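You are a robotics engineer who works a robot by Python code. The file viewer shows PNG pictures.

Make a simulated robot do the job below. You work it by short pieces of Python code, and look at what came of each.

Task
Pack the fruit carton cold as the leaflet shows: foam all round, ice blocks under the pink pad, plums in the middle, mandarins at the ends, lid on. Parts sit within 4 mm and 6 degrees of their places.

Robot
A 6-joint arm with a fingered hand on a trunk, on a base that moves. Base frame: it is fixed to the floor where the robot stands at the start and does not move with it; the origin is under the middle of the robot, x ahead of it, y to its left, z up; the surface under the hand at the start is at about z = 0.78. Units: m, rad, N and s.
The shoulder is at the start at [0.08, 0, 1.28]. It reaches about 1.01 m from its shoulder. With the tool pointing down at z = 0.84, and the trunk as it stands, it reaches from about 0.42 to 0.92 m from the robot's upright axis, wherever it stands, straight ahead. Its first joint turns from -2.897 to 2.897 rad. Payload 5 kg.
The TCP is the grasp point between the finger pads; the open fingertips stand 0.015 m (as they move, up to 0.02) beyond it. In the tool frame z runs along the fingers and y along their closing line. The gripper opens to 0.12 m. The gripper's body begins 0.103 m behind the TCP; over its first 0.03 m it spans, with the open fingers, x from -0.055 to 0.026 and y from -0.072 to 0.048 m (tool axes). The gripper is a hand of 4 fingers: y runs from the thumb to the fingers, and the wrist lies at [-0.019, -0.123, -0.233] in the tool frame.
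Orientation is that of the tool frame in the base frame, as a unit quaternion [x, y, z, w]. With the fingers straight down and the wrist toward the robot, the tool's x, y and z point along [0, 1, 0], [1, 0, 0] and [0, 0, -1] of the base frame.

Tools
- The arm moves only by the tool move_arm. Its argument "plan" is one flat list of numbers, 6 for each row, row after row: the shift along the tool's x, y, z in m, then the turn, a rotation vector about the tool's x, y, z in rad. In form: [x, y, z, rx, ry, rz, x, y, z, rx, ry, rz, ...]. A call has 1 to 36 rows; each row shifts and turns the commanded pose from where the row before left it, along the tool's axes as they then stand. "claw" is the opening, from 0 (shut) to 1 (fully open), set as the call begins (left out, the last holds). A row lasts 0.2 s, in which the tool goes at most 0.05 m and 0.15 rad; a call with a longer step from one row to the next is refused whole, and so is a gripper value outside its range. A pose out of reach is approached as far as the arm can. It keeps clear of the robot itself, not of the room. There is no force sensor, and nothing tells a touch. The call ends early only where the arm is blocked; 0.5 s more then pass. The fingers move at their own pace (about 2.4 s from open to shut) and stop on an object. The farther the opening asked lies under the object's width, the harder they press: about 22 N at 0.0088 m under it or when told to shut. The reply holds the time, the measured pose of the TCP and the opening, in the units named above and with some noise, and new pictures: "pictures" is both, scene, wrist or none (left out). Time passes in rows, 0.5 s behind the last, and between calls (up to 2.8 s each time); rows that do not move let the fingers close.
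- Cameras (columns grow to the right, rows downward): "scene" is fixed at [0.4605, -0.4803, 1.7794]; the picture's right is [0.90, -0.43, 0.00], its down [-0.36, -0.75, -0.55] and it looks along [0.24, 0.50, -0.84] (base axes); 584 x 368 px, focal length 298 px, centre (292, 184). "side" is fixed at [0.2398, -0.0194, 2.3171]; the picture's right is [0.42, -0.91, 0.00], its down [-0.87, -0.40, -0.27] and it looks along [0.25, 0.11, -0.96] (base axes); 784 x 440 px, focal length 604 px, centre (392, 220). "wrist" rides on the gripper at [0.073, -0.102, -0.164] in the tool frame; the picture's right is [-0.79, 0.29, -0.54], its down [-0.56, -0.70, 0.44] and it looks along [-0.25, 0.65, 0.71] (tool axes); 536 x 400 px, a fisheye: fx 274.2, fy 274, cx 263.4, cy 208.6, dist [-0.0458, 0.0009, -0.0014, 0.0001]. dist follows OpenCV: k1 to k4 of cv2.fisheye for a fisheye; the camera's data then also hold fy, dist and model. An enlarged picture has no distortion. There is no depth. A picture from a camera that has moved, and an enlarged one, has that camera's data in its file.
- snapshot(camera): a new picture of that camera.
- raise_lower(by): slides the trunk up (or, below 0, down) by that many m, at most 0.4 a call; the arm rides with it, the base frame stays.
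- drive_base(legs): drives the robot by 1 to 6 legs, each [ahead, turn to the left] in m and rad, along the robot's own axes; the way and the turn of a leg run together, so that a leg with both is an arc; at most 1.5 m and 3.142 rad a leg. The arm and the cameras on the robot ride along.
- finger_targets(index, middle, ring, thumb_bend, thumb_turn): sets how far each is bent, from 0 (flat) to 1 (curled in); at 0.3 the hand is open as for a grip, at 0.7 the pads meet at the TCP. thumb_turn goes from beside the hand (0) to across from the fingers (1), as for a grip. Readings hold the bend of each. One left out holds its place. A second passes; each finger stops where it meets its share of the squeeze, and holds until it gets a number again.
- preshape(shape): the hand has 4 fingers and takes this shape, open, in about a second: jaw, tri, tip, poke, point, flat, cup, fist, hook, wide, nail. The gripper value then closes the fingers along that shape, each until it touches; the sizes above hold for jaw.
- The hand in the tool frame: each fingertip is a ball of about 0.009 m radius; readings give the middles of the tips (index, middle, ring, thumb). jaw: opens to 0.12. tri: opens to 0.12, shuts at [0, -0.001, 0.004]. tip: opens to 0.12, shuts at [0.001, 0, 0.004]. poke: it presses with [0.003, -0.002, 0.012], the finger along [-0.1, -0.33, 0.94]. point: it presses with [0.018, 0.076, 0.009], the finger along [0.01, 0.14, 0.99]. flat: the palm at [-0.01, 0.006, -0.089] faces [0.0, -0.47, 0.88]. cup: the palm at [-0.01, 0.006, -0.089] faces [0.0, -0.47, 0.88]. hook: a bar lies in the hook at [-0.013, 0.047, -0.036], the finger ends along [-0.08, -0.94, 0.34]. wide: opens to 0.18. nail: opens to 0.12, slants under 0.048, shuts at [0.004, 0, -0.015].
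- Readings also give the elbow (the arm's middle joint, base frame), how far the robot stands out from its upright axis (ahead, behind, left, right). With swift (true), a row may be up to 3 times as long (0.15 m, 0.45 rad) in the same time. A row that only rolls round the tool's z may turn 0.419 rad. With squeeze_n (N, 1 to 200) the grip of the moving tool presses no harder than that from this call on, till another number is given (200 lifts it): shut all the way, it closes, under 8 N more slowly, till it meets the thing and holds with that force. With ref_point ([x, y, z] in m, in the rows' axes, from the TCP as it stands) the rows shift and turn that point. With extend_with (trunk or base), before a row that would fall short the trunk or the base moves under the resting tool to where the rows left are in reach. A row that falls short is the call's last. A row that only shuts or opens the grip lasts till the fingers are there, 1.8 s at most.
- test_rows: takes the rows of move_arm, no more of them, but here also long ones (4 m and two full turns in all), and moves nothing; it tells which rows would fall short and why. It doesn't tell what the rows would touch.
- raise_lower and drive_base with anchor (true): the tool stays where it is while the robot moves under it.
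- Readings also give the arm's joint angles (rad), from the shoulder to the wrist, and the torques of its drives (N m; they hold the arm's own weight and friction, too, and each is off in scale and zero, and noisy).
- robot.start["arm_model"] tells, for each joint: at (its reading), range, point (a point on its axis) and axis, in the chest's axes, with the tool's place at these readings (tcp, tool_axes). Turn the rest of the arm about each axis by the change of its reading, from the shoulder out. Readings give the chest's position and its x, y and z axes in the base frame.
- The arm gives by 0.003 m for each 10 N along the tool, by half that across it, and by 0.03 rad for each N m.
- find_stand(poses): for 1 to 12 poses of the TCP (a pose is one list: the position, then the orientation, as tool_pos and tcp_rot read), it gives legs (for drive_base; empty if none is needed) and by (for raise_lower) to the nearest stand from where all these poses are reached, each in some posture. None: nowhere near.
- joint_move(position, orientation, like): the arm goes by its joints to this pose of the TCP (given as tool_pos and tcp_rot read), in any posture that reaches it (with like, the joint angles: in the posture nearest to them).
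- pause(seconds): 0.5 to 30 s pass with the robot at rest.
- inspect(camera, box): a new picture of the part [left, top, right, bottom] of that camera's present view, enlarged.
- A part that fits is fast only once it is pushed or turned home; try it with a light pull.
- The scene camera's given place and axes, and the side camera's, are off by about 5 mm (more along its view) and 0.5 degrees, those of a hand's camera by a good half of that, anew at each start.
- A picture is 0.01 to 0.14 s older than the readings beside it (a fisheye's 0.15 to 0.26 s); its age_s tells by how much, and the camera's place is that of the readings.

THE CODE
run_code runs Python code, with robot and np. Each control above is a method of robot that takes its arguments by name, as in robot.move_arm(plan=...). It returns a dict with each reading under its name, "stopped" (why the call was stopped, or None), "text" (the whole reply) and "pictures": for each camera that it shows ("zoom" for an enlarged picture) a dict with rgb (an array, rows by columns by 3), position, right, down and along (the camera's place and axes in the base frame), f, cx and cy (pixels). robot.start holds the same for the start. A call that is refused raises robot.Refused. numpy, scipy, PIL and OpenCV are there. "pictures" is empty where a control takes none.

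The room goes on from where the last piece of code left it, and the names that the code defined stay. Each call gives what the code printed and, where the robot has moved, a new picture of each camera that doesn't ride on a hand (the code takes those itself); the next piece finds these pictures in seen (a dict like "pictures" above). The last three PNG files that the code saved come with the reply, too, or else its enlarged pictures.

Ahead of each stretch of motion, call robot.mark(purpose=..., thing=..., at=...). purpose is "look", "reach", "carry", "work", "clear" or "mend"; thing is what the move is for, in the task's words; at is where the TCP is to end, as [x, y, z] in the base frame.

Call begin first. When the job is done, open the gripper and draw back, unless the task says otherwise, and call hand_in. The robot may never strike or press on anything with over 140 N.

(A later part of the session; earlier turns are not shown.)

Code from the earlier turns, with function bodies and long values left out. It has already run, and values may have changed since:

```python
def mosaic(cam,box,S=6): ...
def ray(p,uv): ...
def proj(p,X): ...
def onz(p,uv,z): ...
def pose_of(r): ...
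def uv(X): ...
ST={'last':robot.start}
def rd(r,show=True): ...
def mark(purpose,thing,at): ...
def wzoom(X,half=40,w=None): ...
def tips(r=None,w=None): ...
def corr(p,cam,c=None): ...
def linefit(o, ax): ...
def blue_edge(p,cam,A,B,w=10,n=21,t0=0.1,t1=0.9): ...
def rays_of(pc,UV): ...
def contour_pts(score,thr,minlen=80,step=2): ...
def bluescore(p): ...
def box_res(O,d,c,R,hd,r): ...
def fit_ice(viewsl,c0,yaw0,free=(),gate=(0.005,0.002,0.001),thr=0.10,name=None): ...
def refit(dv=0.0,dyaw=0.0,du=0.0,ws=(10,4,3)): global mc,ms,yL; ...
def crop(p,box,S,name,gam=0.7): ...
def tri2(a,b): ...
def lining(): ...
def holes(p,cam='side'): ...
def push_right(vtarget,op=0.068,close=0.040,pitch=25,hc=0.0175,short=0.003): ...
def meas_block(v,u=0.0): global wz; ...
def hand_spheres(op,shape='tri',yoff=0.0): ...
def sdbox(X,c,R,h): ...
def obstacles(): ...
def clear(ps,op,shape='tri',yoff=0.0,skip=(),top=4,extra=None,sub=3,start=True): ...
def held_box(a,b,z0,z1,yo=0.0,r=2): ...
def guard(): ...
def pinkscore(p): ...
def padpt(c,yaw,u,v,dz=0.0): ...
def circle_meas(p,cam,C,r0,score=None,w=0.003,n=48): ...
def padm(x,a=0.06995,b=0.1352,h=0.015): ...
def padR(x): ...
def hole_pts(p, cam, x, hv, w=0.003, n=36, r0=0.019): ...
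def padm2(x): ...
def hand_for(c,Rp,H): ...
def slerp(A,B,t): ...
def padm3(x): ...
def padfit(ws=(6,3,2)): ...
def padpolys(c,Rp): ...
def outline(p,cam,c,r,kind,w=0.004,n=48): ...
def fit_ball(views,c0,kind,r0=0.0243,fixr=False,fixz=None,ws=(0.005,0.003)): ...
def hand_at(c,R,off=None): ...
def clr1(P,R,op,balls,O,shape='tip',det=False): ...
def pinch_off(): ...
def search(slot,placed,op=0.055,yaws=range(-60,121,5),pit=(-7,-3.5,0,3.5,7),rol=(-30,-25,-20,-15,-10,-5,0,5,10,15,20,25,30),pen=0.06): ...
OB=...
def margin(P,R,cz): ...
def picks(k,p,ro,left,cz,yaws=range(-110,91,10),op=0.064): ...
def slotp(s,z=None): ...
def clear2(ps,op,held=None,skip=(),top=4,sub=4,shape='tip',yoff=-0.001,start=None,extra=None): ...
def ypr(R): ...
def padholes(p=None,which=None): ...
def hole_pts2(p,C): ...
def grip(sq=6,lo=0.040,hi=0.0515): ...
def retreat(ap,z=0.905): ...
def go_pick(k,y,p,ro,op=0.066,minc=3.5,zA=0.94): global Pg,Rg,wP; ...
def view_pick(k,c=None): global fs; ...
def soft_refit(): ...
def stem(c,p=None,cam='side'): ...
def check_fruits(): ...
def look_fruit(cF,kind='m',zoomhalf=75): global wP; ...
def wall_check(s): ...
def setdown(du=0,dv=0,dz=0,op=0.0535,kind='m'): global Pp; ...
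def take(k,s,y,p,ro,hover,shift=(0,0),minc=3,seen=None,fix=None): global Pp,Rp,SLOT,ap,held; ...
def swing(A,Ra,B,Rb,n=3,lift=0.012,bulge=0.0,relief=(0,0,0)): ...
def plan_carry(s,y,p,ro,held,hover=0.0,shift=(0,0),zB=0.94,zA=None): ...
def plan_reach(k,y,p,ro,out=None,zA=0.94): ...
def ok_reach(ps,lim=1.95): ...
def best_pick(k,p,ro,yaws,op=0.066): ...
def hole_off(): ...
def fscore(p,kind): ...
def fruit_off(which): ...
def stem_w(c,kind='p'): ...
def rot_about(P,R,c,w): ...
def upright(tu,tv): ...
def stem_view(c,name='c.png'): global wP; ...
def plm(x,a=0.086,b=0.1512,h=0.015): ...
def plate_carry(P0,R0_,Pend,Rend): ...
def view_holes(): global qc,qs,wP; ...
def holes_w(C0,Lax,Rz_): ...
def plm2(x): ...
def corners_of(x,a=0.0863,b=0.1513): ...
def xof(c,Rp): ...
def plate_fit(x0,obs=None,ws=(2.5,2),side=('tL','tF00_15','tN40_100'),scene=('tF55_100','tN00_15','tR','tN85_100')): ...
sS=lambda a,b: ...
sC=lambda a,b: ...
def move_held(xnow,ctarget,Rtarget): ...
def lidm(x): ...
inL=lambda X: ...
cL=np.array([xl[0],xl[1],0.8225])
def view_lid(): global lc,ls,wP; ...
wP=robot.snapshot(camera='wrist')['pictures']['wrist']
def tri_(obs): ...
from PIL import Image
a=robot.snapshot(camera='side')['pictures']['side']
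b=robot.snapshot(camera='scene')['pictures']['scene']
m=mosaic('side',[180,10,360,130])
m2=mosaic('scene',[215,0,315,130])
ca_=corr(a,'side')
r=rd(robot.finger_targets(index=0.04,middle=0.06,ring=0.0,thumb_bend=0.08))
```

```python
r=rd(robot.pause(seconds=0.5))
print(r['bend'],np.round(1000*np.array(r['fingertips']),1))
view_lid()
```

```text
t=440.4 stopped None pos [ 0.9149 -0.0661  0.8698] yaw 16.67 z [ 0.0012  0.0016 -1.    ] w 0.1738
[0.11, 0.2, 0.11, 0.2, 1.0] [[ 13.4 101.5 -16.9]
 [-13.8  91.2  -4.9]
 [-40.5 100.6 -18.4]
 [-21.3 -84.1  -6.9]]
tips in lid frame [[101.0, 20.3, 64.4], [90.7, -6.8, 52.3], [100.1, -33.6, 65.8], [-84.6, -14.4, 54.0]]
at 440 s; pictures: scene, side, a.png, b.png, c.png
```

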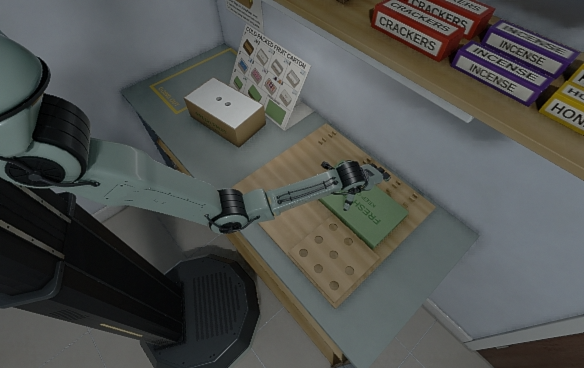

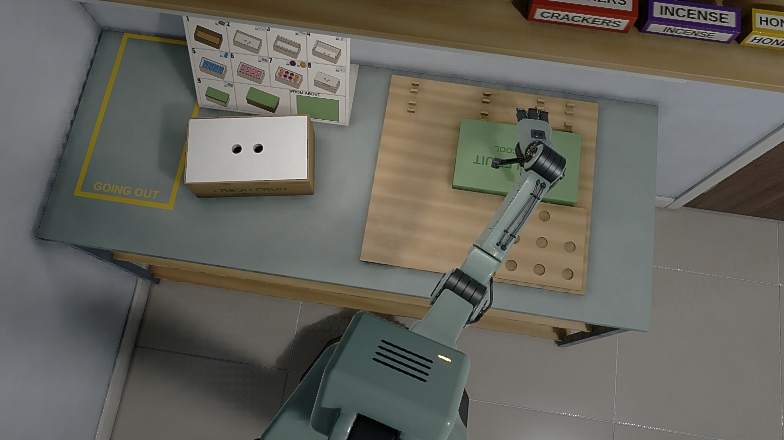

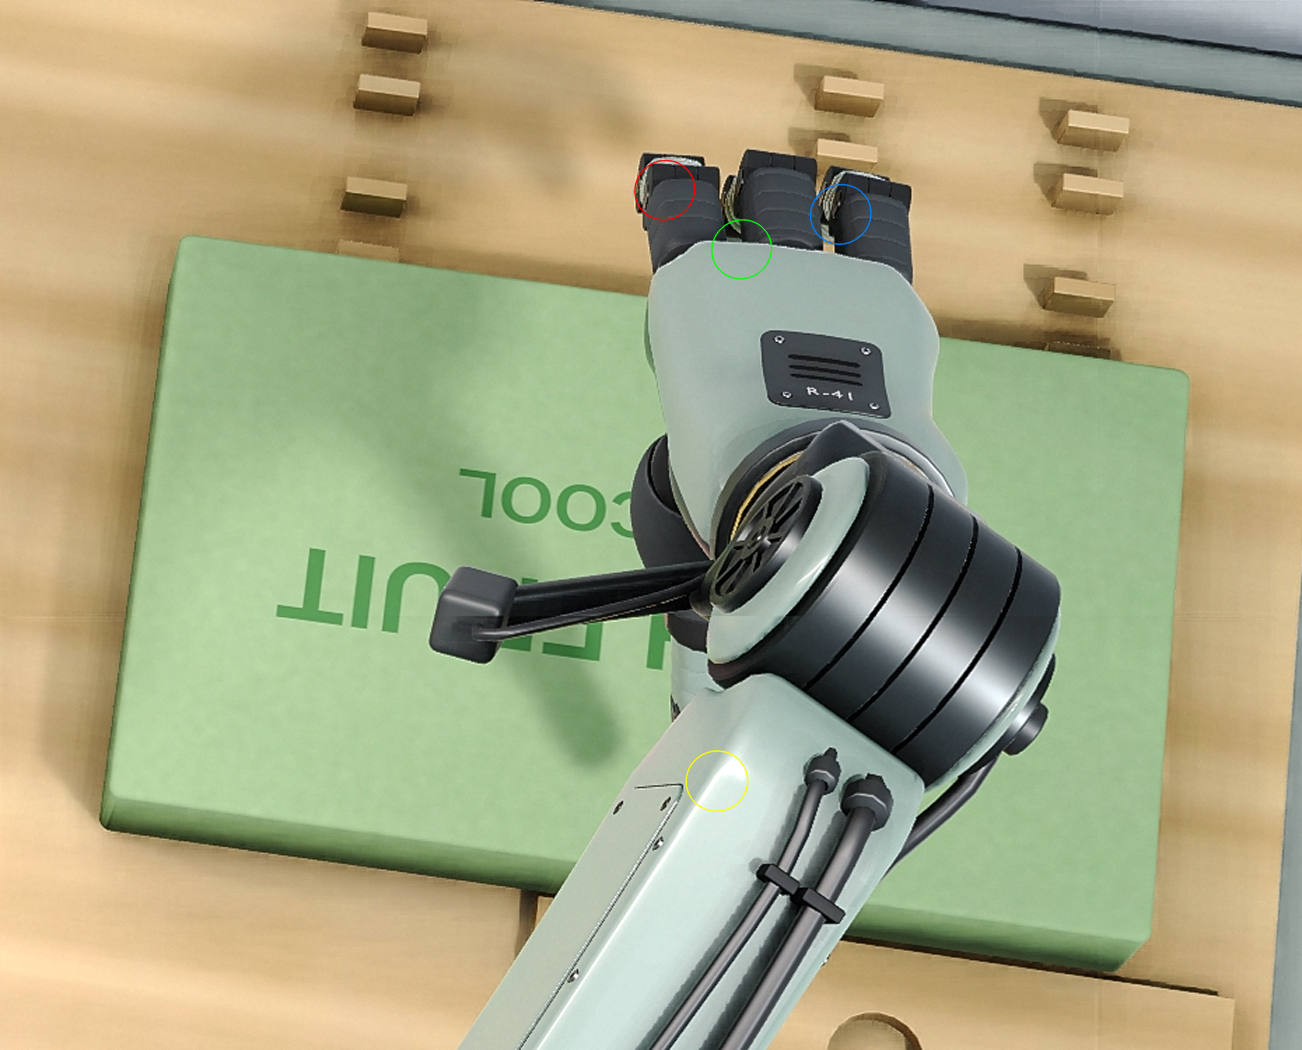

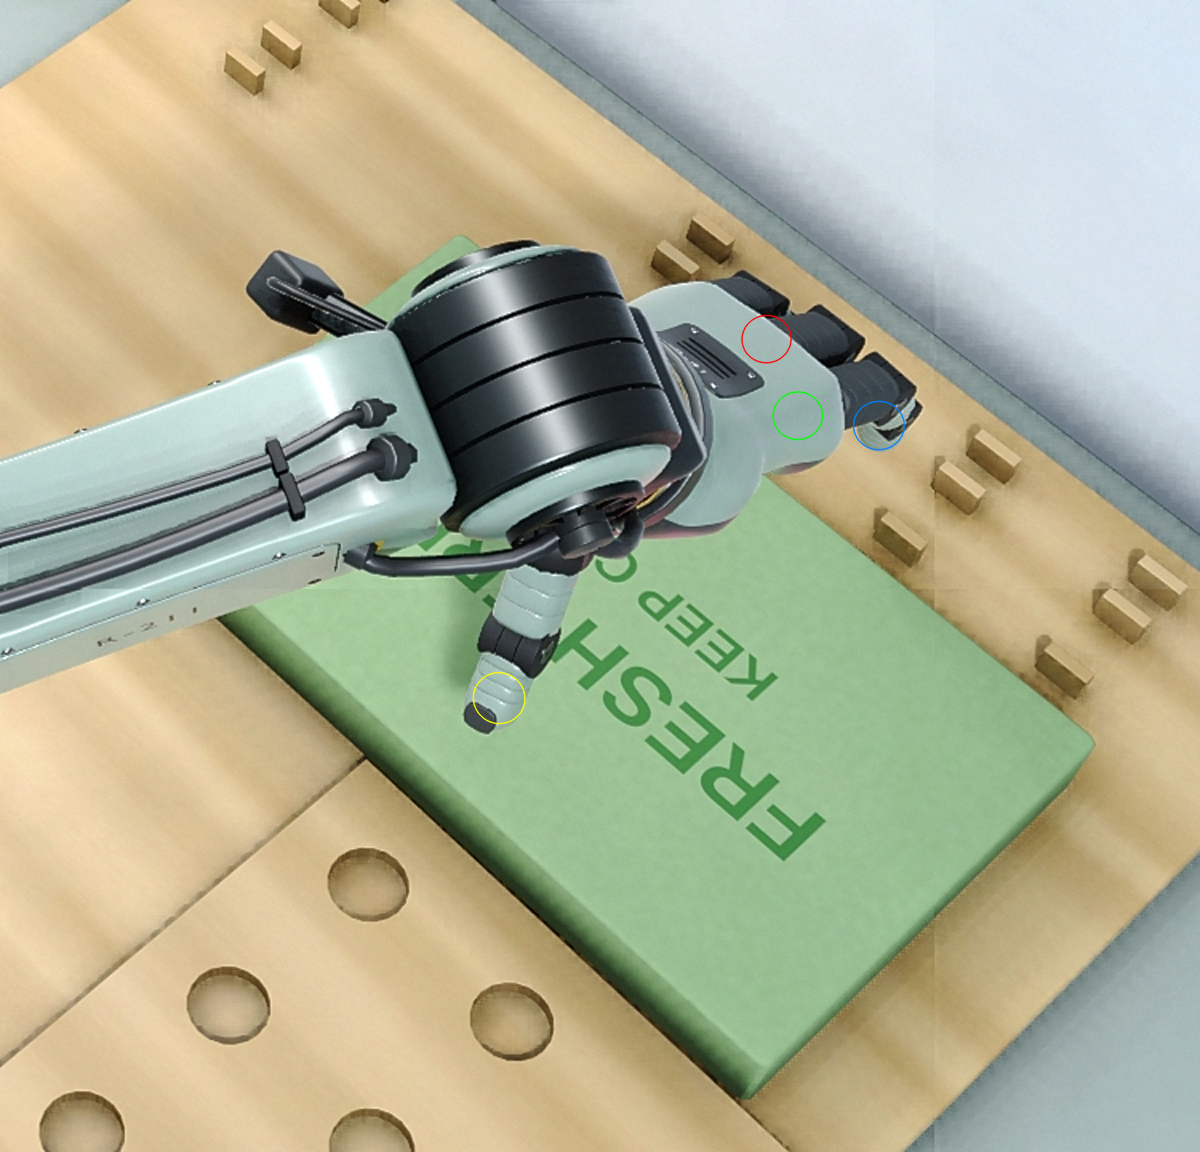

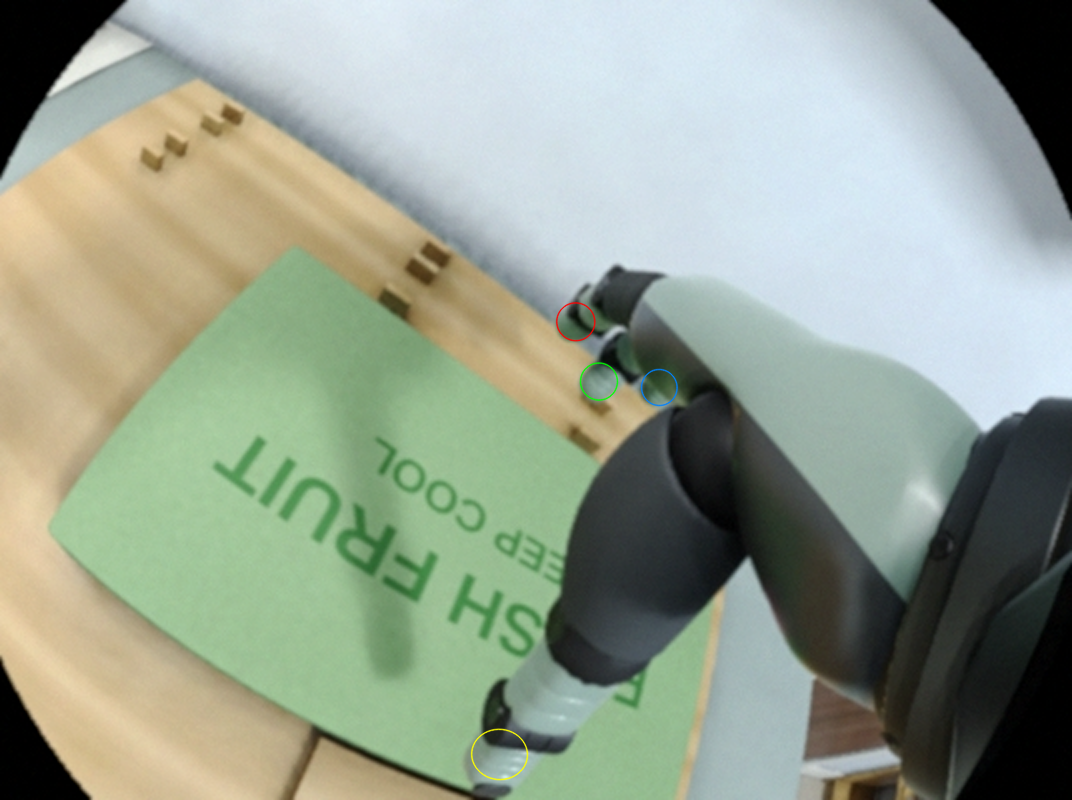

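```python
r=robot.snapshot(camera='wrist')
print(r.keys()); print(r['text'][:900])
```

```text
dict_keys(['stopped', 'text', 'taken', 'pictures'])
taken
at 440 s; pictures: none, as the robot has not moved
```

```python
r=rd(robot.pause(seconds=0.5))
print(r['bend'],np.round(1000*np.array(r['fingertips']),1))
view_lid()
```

```text
t=440.9 stopped None pos [ 0.9149 -0.0661  0.8698] yaw 16.67 z [ 0.0012  0.0016 -1.    ] w 0.1778
[0.09, 0.17, 0.08, 0.15, 1.0] [[ 12.3 104.6 -19.2]
 [-13.8  95.8  -5.6]
 [-40.8 105.9 -20.3]
 [-22.5 -83.8  -8.1]]
tips in lid frame [[104.1, 19.2, 66.7], [95.3, -6.8, 53.0], [105.4, -33.9, 67.7], [-84.3, -15.6, 55.2]]
at 441 s; pictures: scene, side, a.png, b.png, c.png
```

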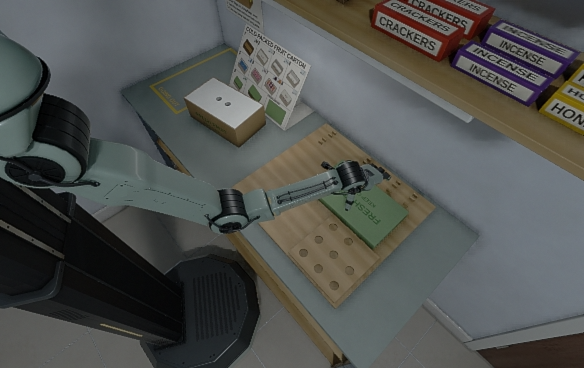

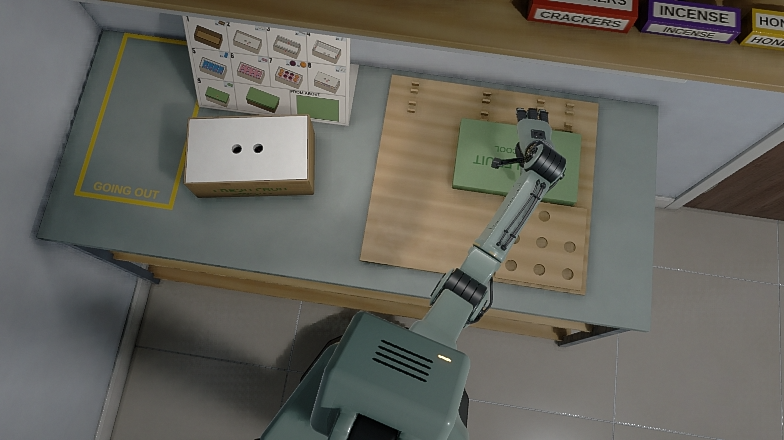

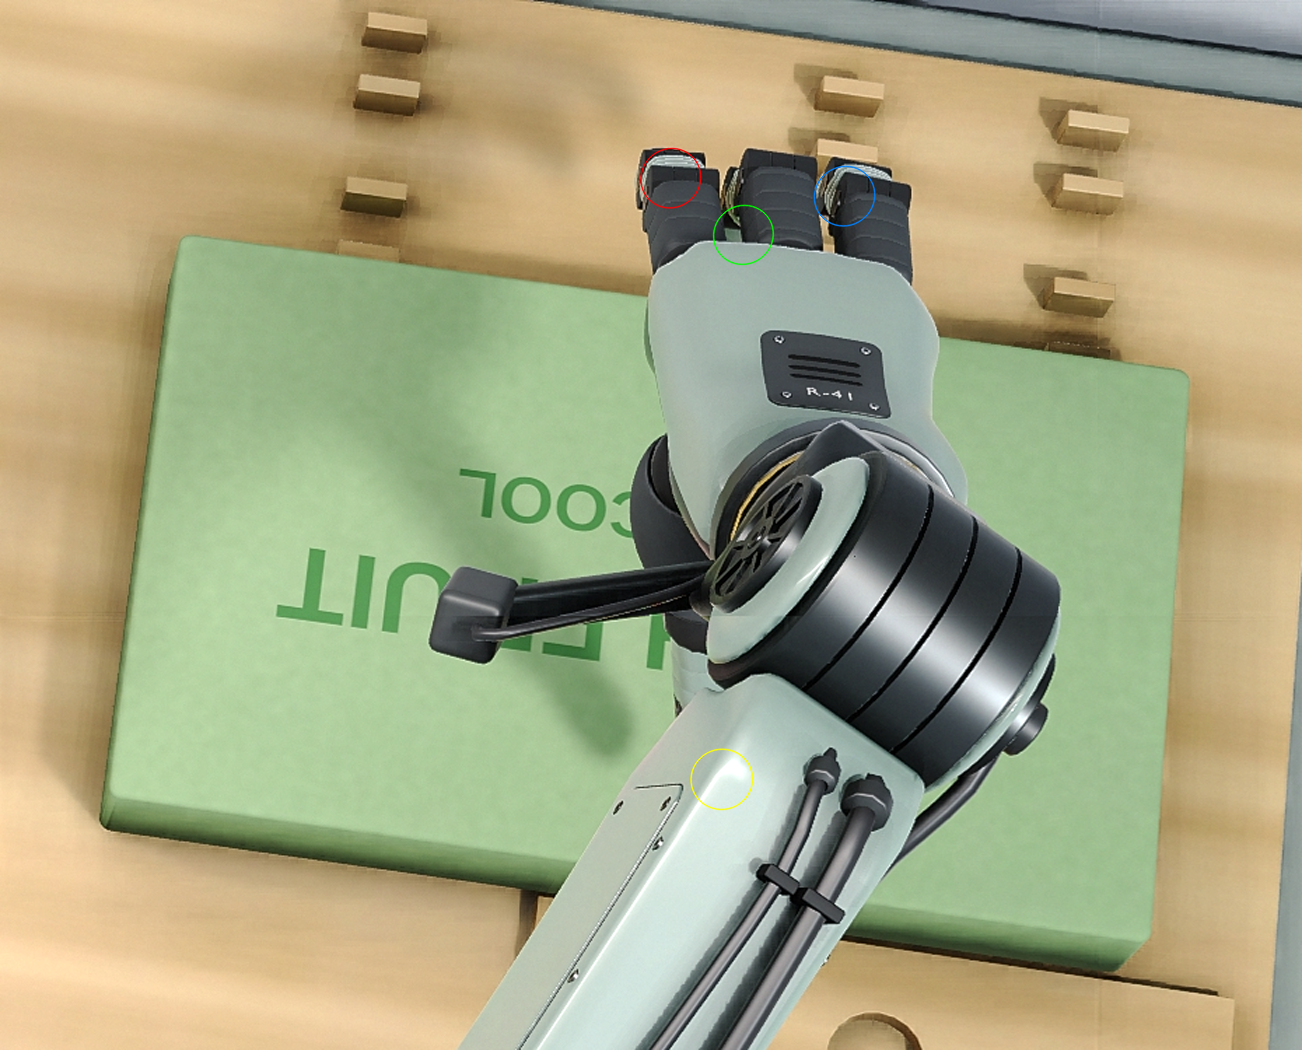

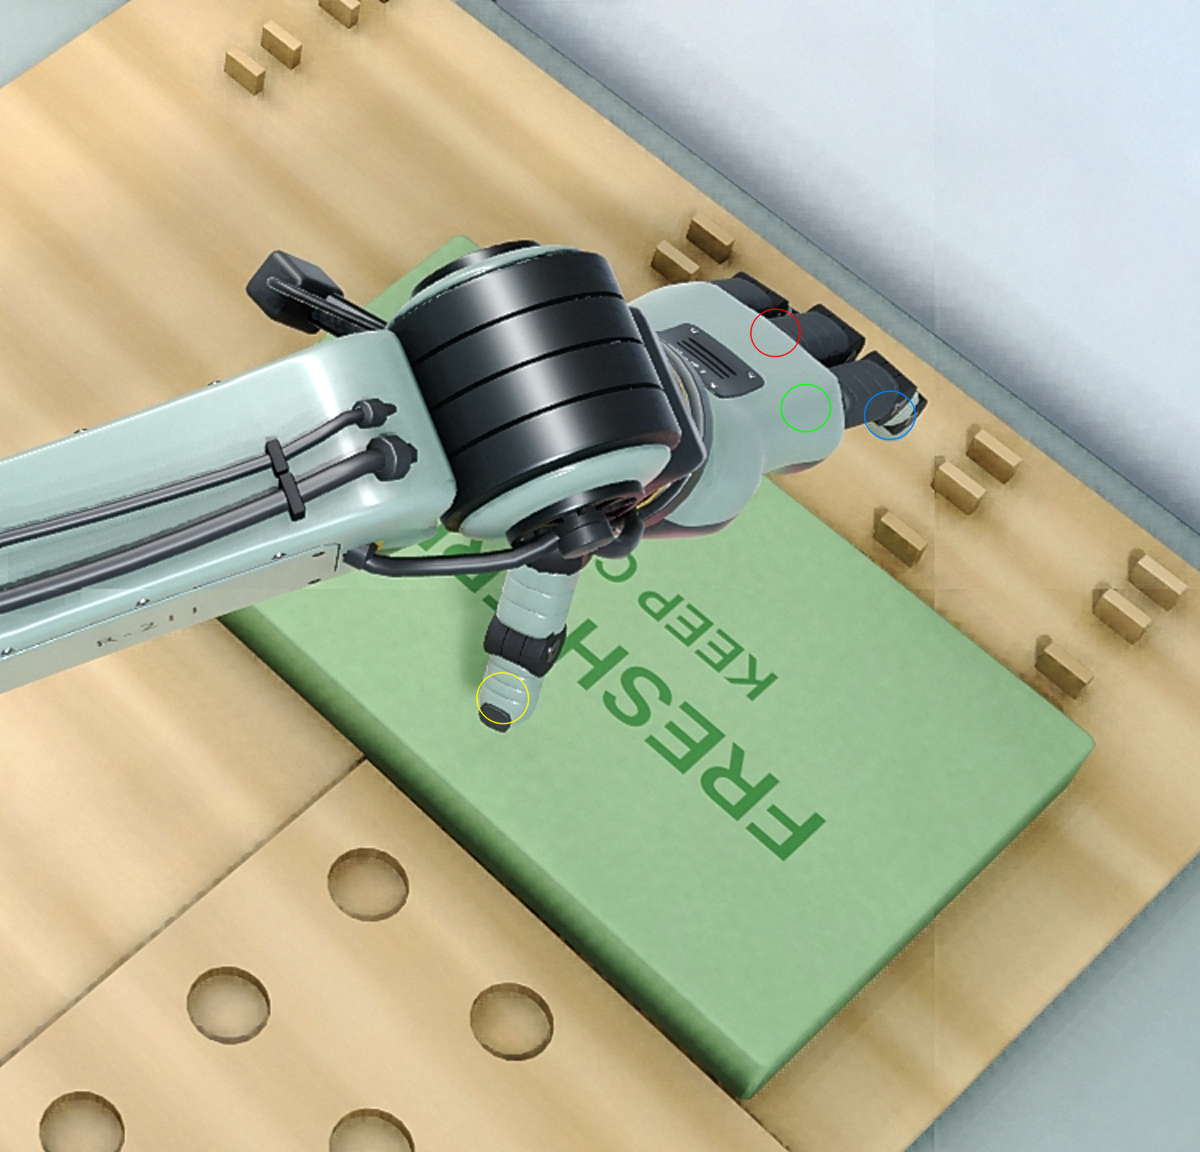

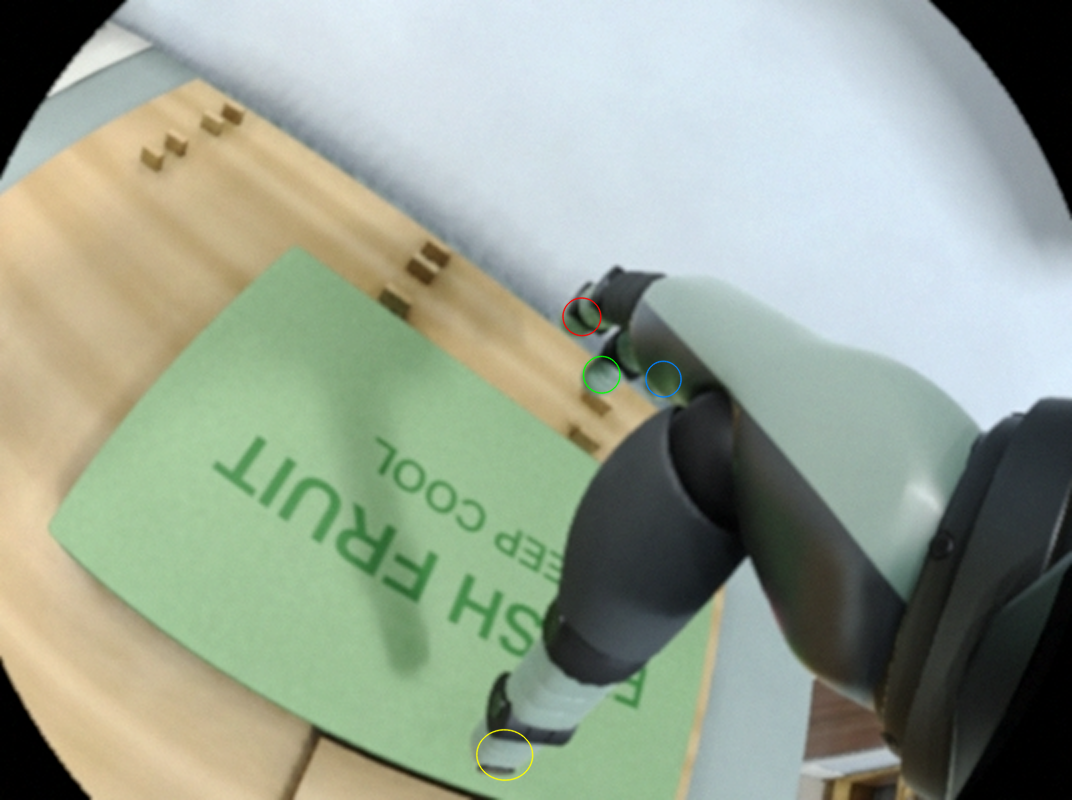

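```python
for k in range(3):
    r=rd(robot.pause(seconds=0.5),show=False)
    print(r['bend'],np.round(1000*np.array(r['fingertips']),1).tolist())
    if abs(r['bend'][1]-0.06)<0.011 and abs(r['bend'][3]-0.08)<0.011: break
view_lid()
```

```text
[0.06, 0.15, 0.06, 0.13, 1.0] [[14.2, 107.3, -22.5], [-13.2, 99.9, -5.9], [-41.6, 108.7, -23.0], [-23.1, -85.9, -8.7]]
[0.04, 0.13, 0.04, 0.13, 1.0] [[13.8, 109.3, -23.6], [-14.5, 105.3, -7.8], [-41.6, 111.4, -24.5], [-23.1, -85.9, -8.7]]
[0.04, 0.11, 0.03, 0.13, 1.0] [[13.8, 109.3, -23.6], [-13.4, 108.6, -8.8], [-41.0, 112.8, -26.1], [-23.1, -85.9, -8.7]]
tips in lid frame [[108.8, 20.7, 71.1], [108.1, -6.4, 56.3], [112.3, -34.1, 73.5], [-86.4, -16.2, 55.8]]
at 442 s; pictures: scene, side, a.png, b.png, c.png
```

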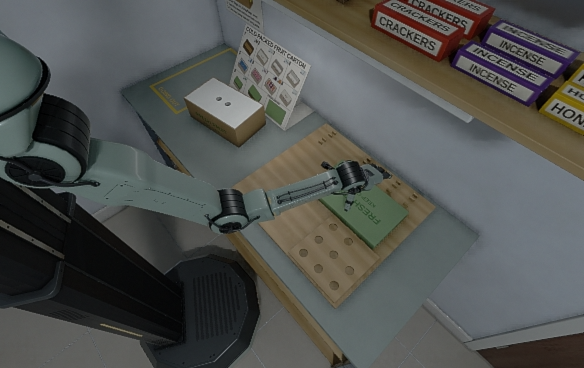

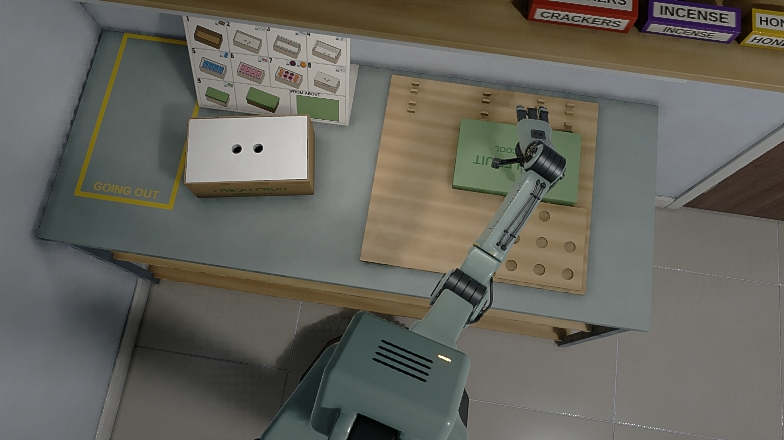

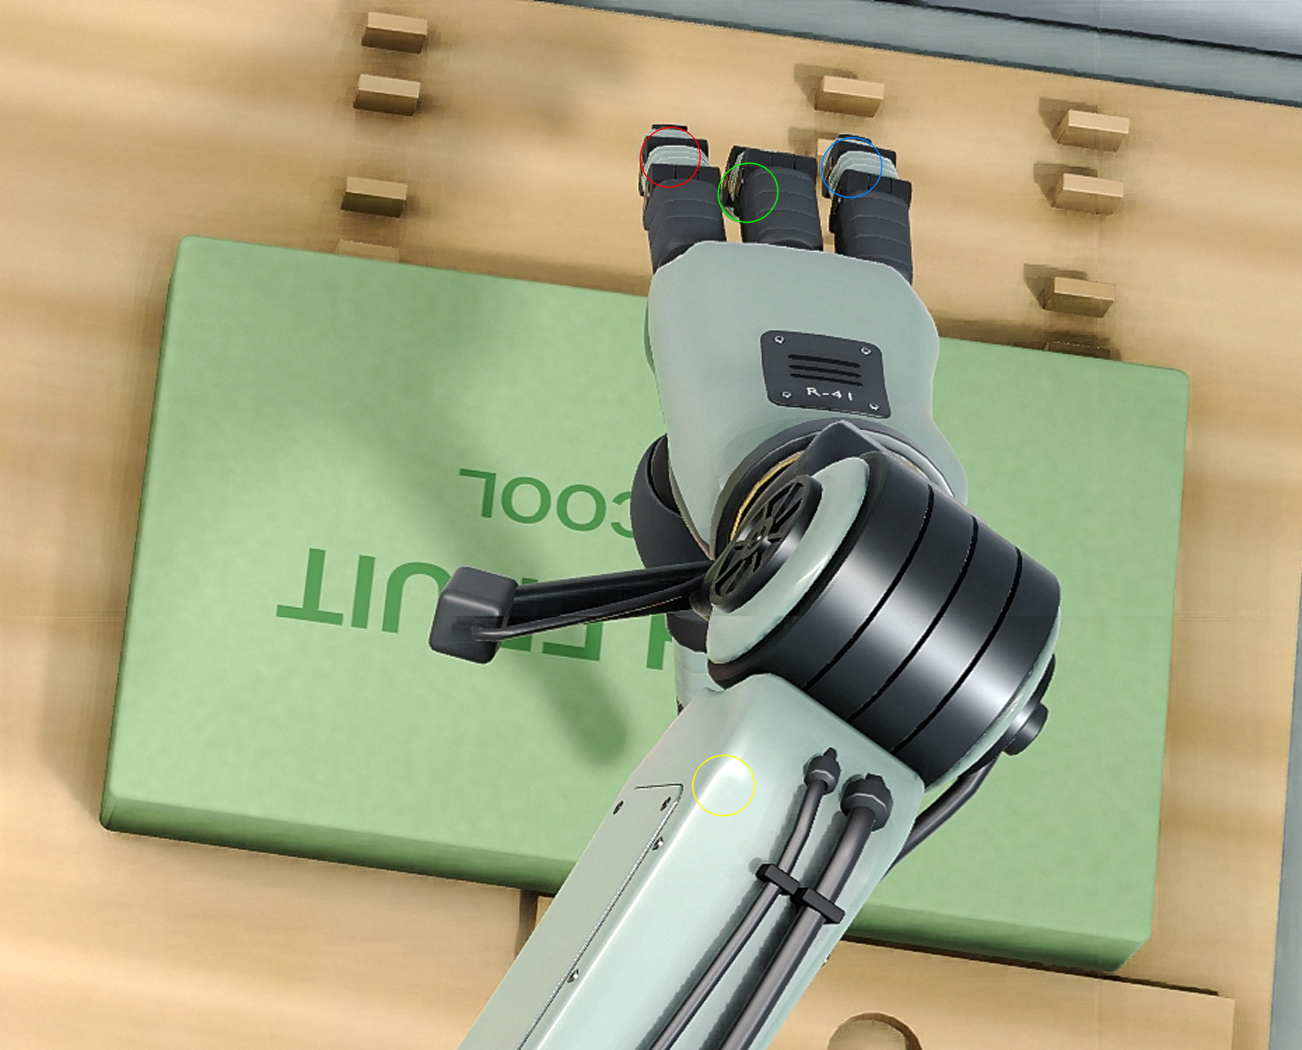

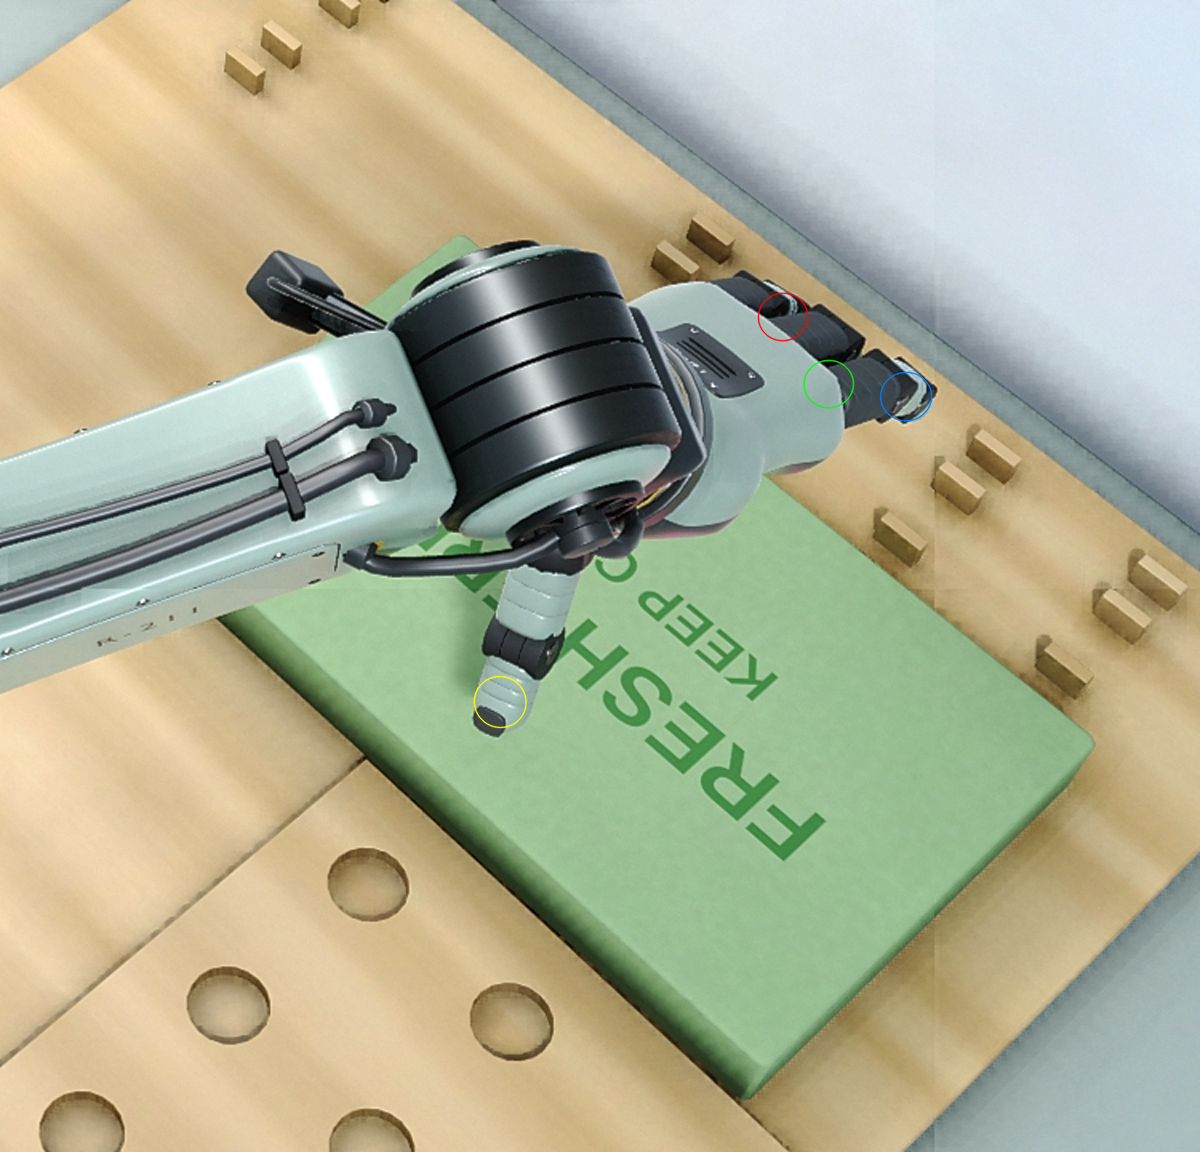

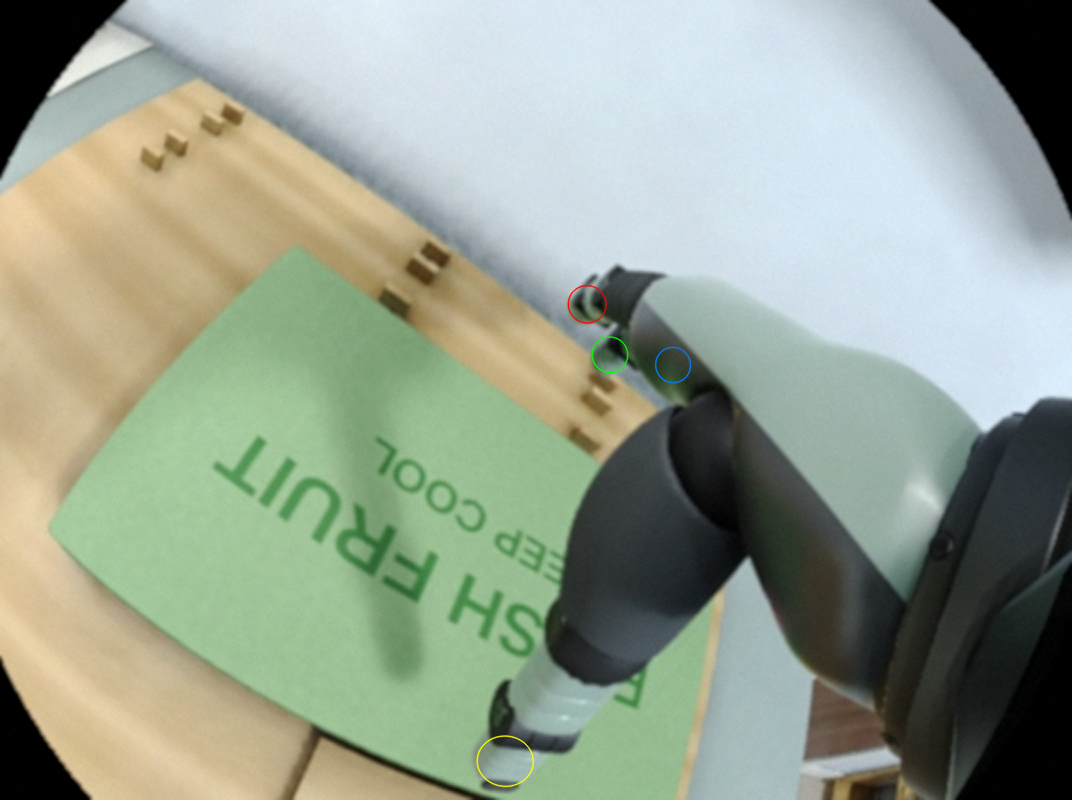

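```python
P,R=pose_of(ST['last']); T=tips()
z1=wzoom(T[3]+np.array([0,0,0.015]),half=40,w=wP); z2=wzoom((T[0]+T[1])/2+np.array([0,0,0.015]),half=34,w=wP)
m3=mosaic('scene',[335,185,365,220])
from PIL import ImageDraw
def grid(p,name,S=2,box=None,step=50):
    im=Image.fromarray(p['rgb'])
    if box is None: box=(0,0,im.size[0],im.size[1])
    im=im.crop(box).resize((int((box[2]-box[0])*S),int((box[3]-box[1])*S)),Image.LANCZOS)
    im=im.point(lambda x:int(255*(x/255)**0.6))
    im.save(name); return im
grid(z1,'a.png',2.5); grid(z2,'b.png',2.5); grid(m3,'c.png',5,(0,0,180,210))
print(z1['rgb'].shape,z2['rgb'].shape)
for z_ in (z1,z2): print([np.round(2.5*np.array(proj(corr(z_,'wrist') if False else z_,t))) for t in T])
```

```text
(536, 536, 3) (536, 536, 3)
[array([ 1107., -2687.]), array([ 1258., -2336.]), array([ 1709., -2274.]), array([572., 900.])]
[array([427., 628.]), array([ 630., 1103.]), array([1240., 1187.]), array([-297., 5475.])]
at 442 s; pictures: a.png, b.png, c.png
```

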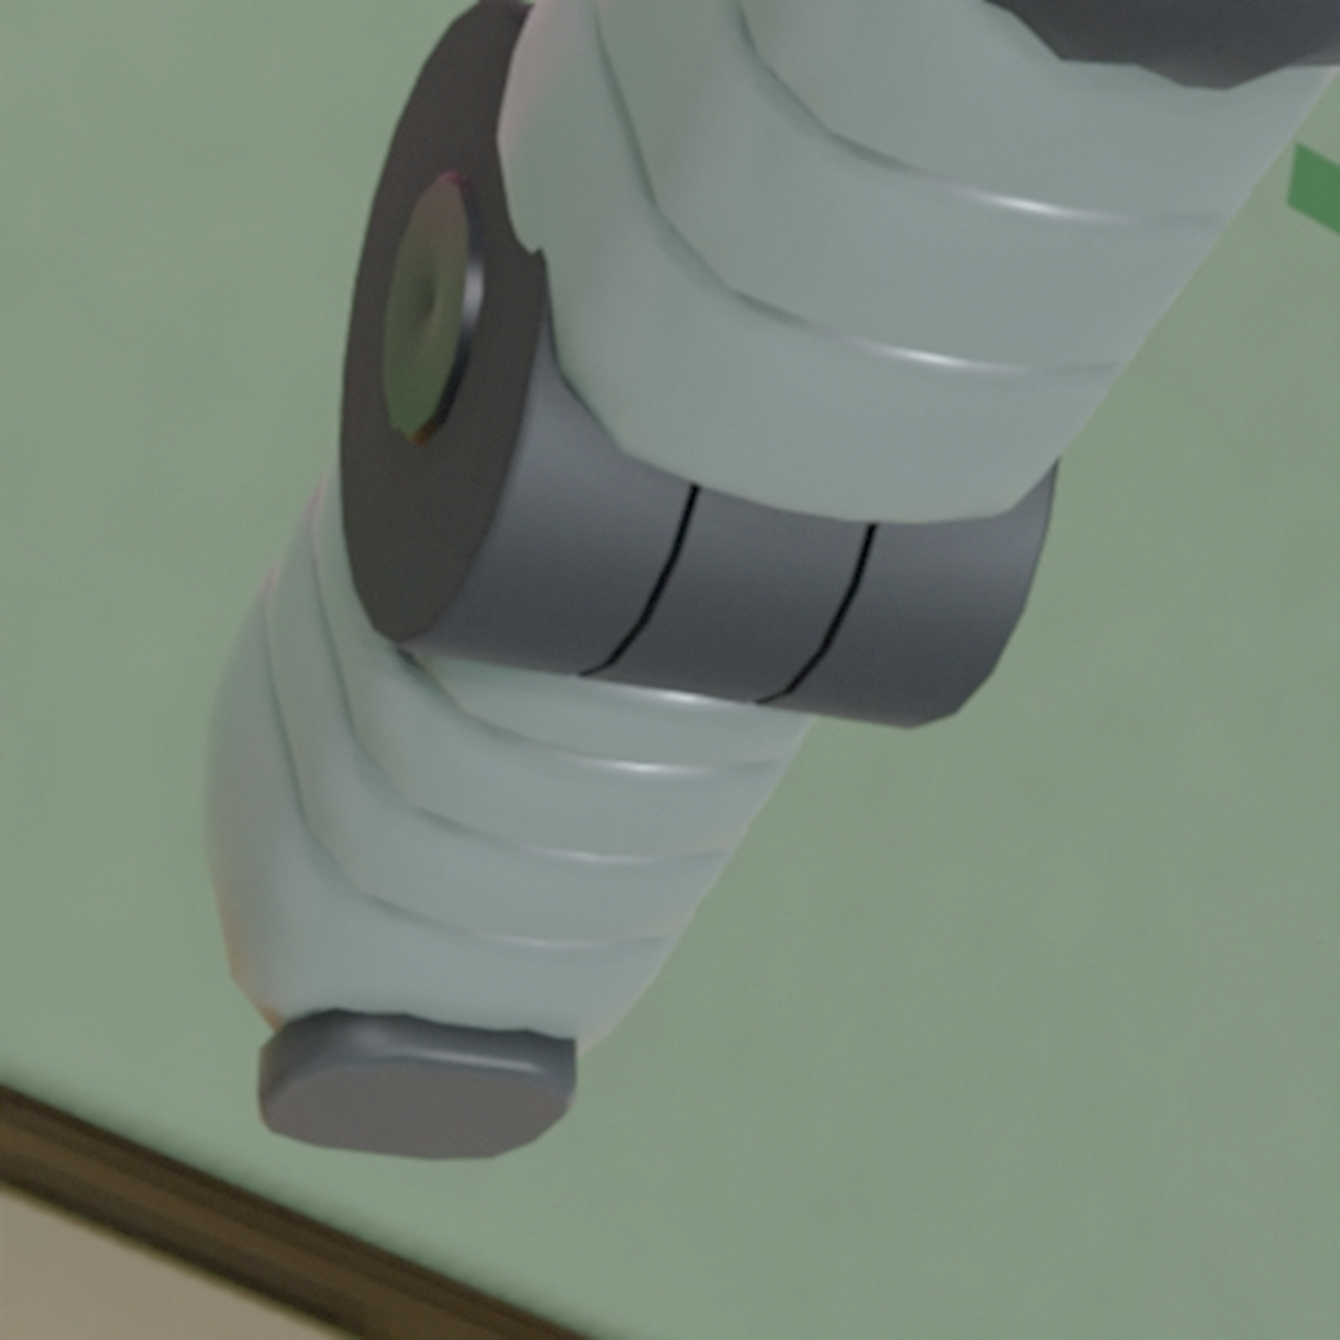

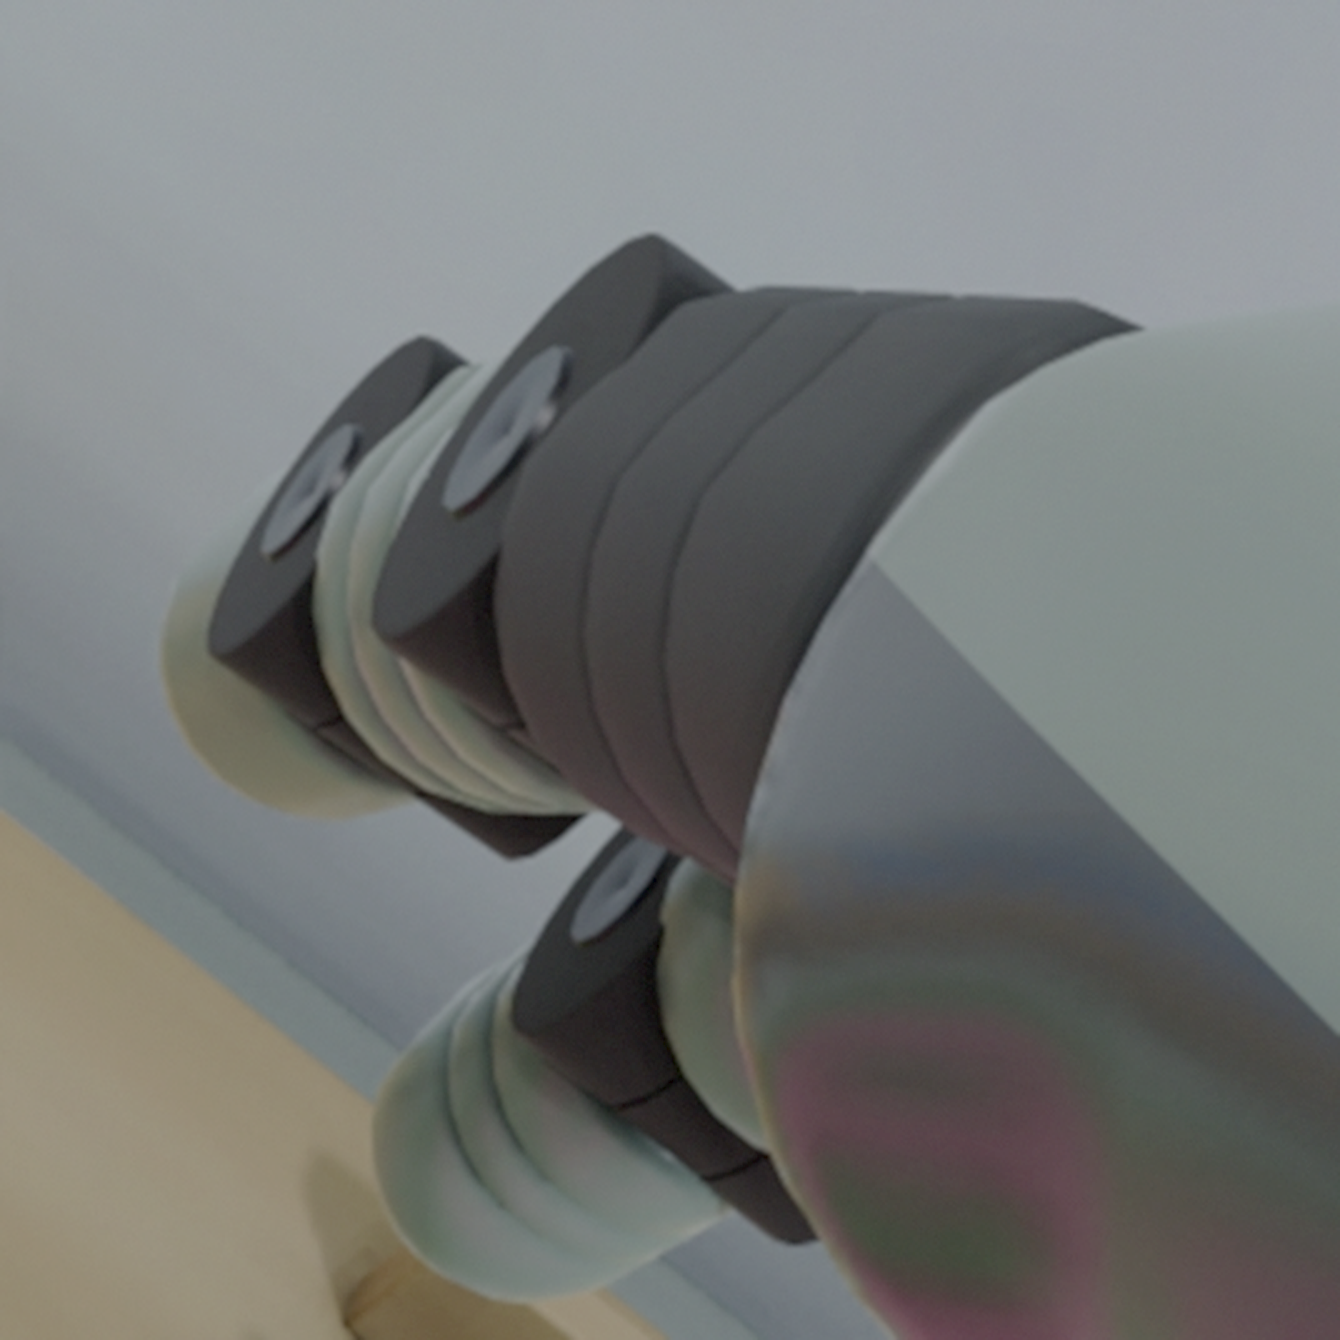

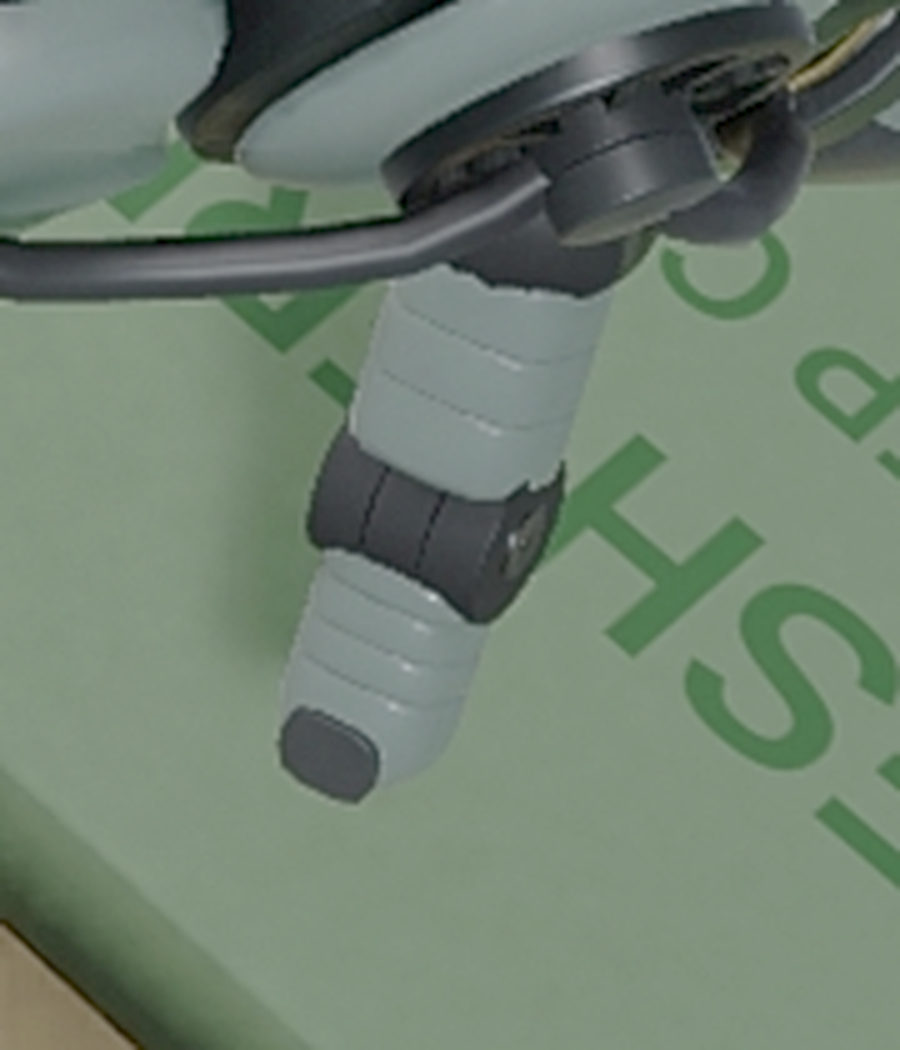

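```python
from scipy.optimize import least_squares
def tray_(p,px,cam=None):
    o,d=ray(p if cam is None else corr(p,cam),px); return R.T@(o-P),R.T@d
Tt=np.array(ST['last']['fingertips'])
try:
    zc1=corr(z1,'wrist'); print('corr pos diff',zc1['position']-np.array(z1['position']))
except Exception as e: print(e)
oA,dA=tray_(z1,(428/2.5,305/2.5)); oB,dB=tray_(m3,(520/5,540/5),'scene')
def res(x):
    A=oA+x[0]*dA; B=oB+x[1]*dB
    return [np.linalg.norm(A-B)-0.023,np.linalg.norm(A-Tt[3])-np.linalg.norm(B-Tt[3]),0.5*(np.linalg.norm((A+B)/2-Tt[3])-0.026)]
s=least_squares(res,[0.155,0.99]); A=oA+s.x[0]*dA; B=oB+s.x[1]*dB; C=(A+B)/2; d=Tt[3]-C
print('thumb IP',np.round(1000*A),np.round(1000*B),'L',np.linalg.norm(d),'dir',d/np.linalg.norm(d),'slant',np.degrees(np.arctan2(-d[1],d[2])),s.fun)
for nm,px,x0,t in [('idx DIP',(312,490),0.0135+0.0098,0),('idx PIP',(508,430),0.0125+0.0108,0),('mid DIP',(620,888),-0.0134+0.0098,1)]:
    o,dd=tray_(z2,(px[0]/2.5,px[1]/2.5))
    for dx in (-0.001,0,0.001):
        X=o+dd*(x0+dx-o[0])/dd[0]; d=Tt[t]-X
        print(nm,np.round(1000*X,1),'L',round(1000*np.hypot(d[1],d[2]),1),'slant',round(np.degrees(np.arctan2(d[1],d[2])),1))
```

```text
corr pos diff [-0.0011 -0.003   0.0045]
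thumb IP [ -4. -72. -18.] [-26. -67. -25.] L 0.022709533150129045 dir [-0.3543 -0.7389  0.5731] slant 52.20355429906602 [ 0.0002  0.0003 -0.0016]
idx DIP [ 22.3 112.9 -23.4] L 3.6 slant -94.0
idx DIP [ 23.3 108.7 -26.1] L 2.5 slant 14.2
idx DIP [ 24.3 104.5 -28.8] L 7.1 slant 42.9
idx PIP [ 22.3  94.2 -44.4] L 25.6 slant 35.9
idx PIP [ 23.3  90.4 -46.7] L 29.8 slant 39.3
idx PIP [ 24.3  86.6 -49. ] L 34.0 slant 41.8
mid DIP [ -4.6 111.7 -17.1] L 8.8 slant -20.4
mid DIP [ -3.6 108.9 -18.9] L 10.1 slant -2.0
mid DIP [ -2.6 106.2 -20.8] L 12.2 slant 11.2
at 442 s; pictures: none, as the robot has not moved
```

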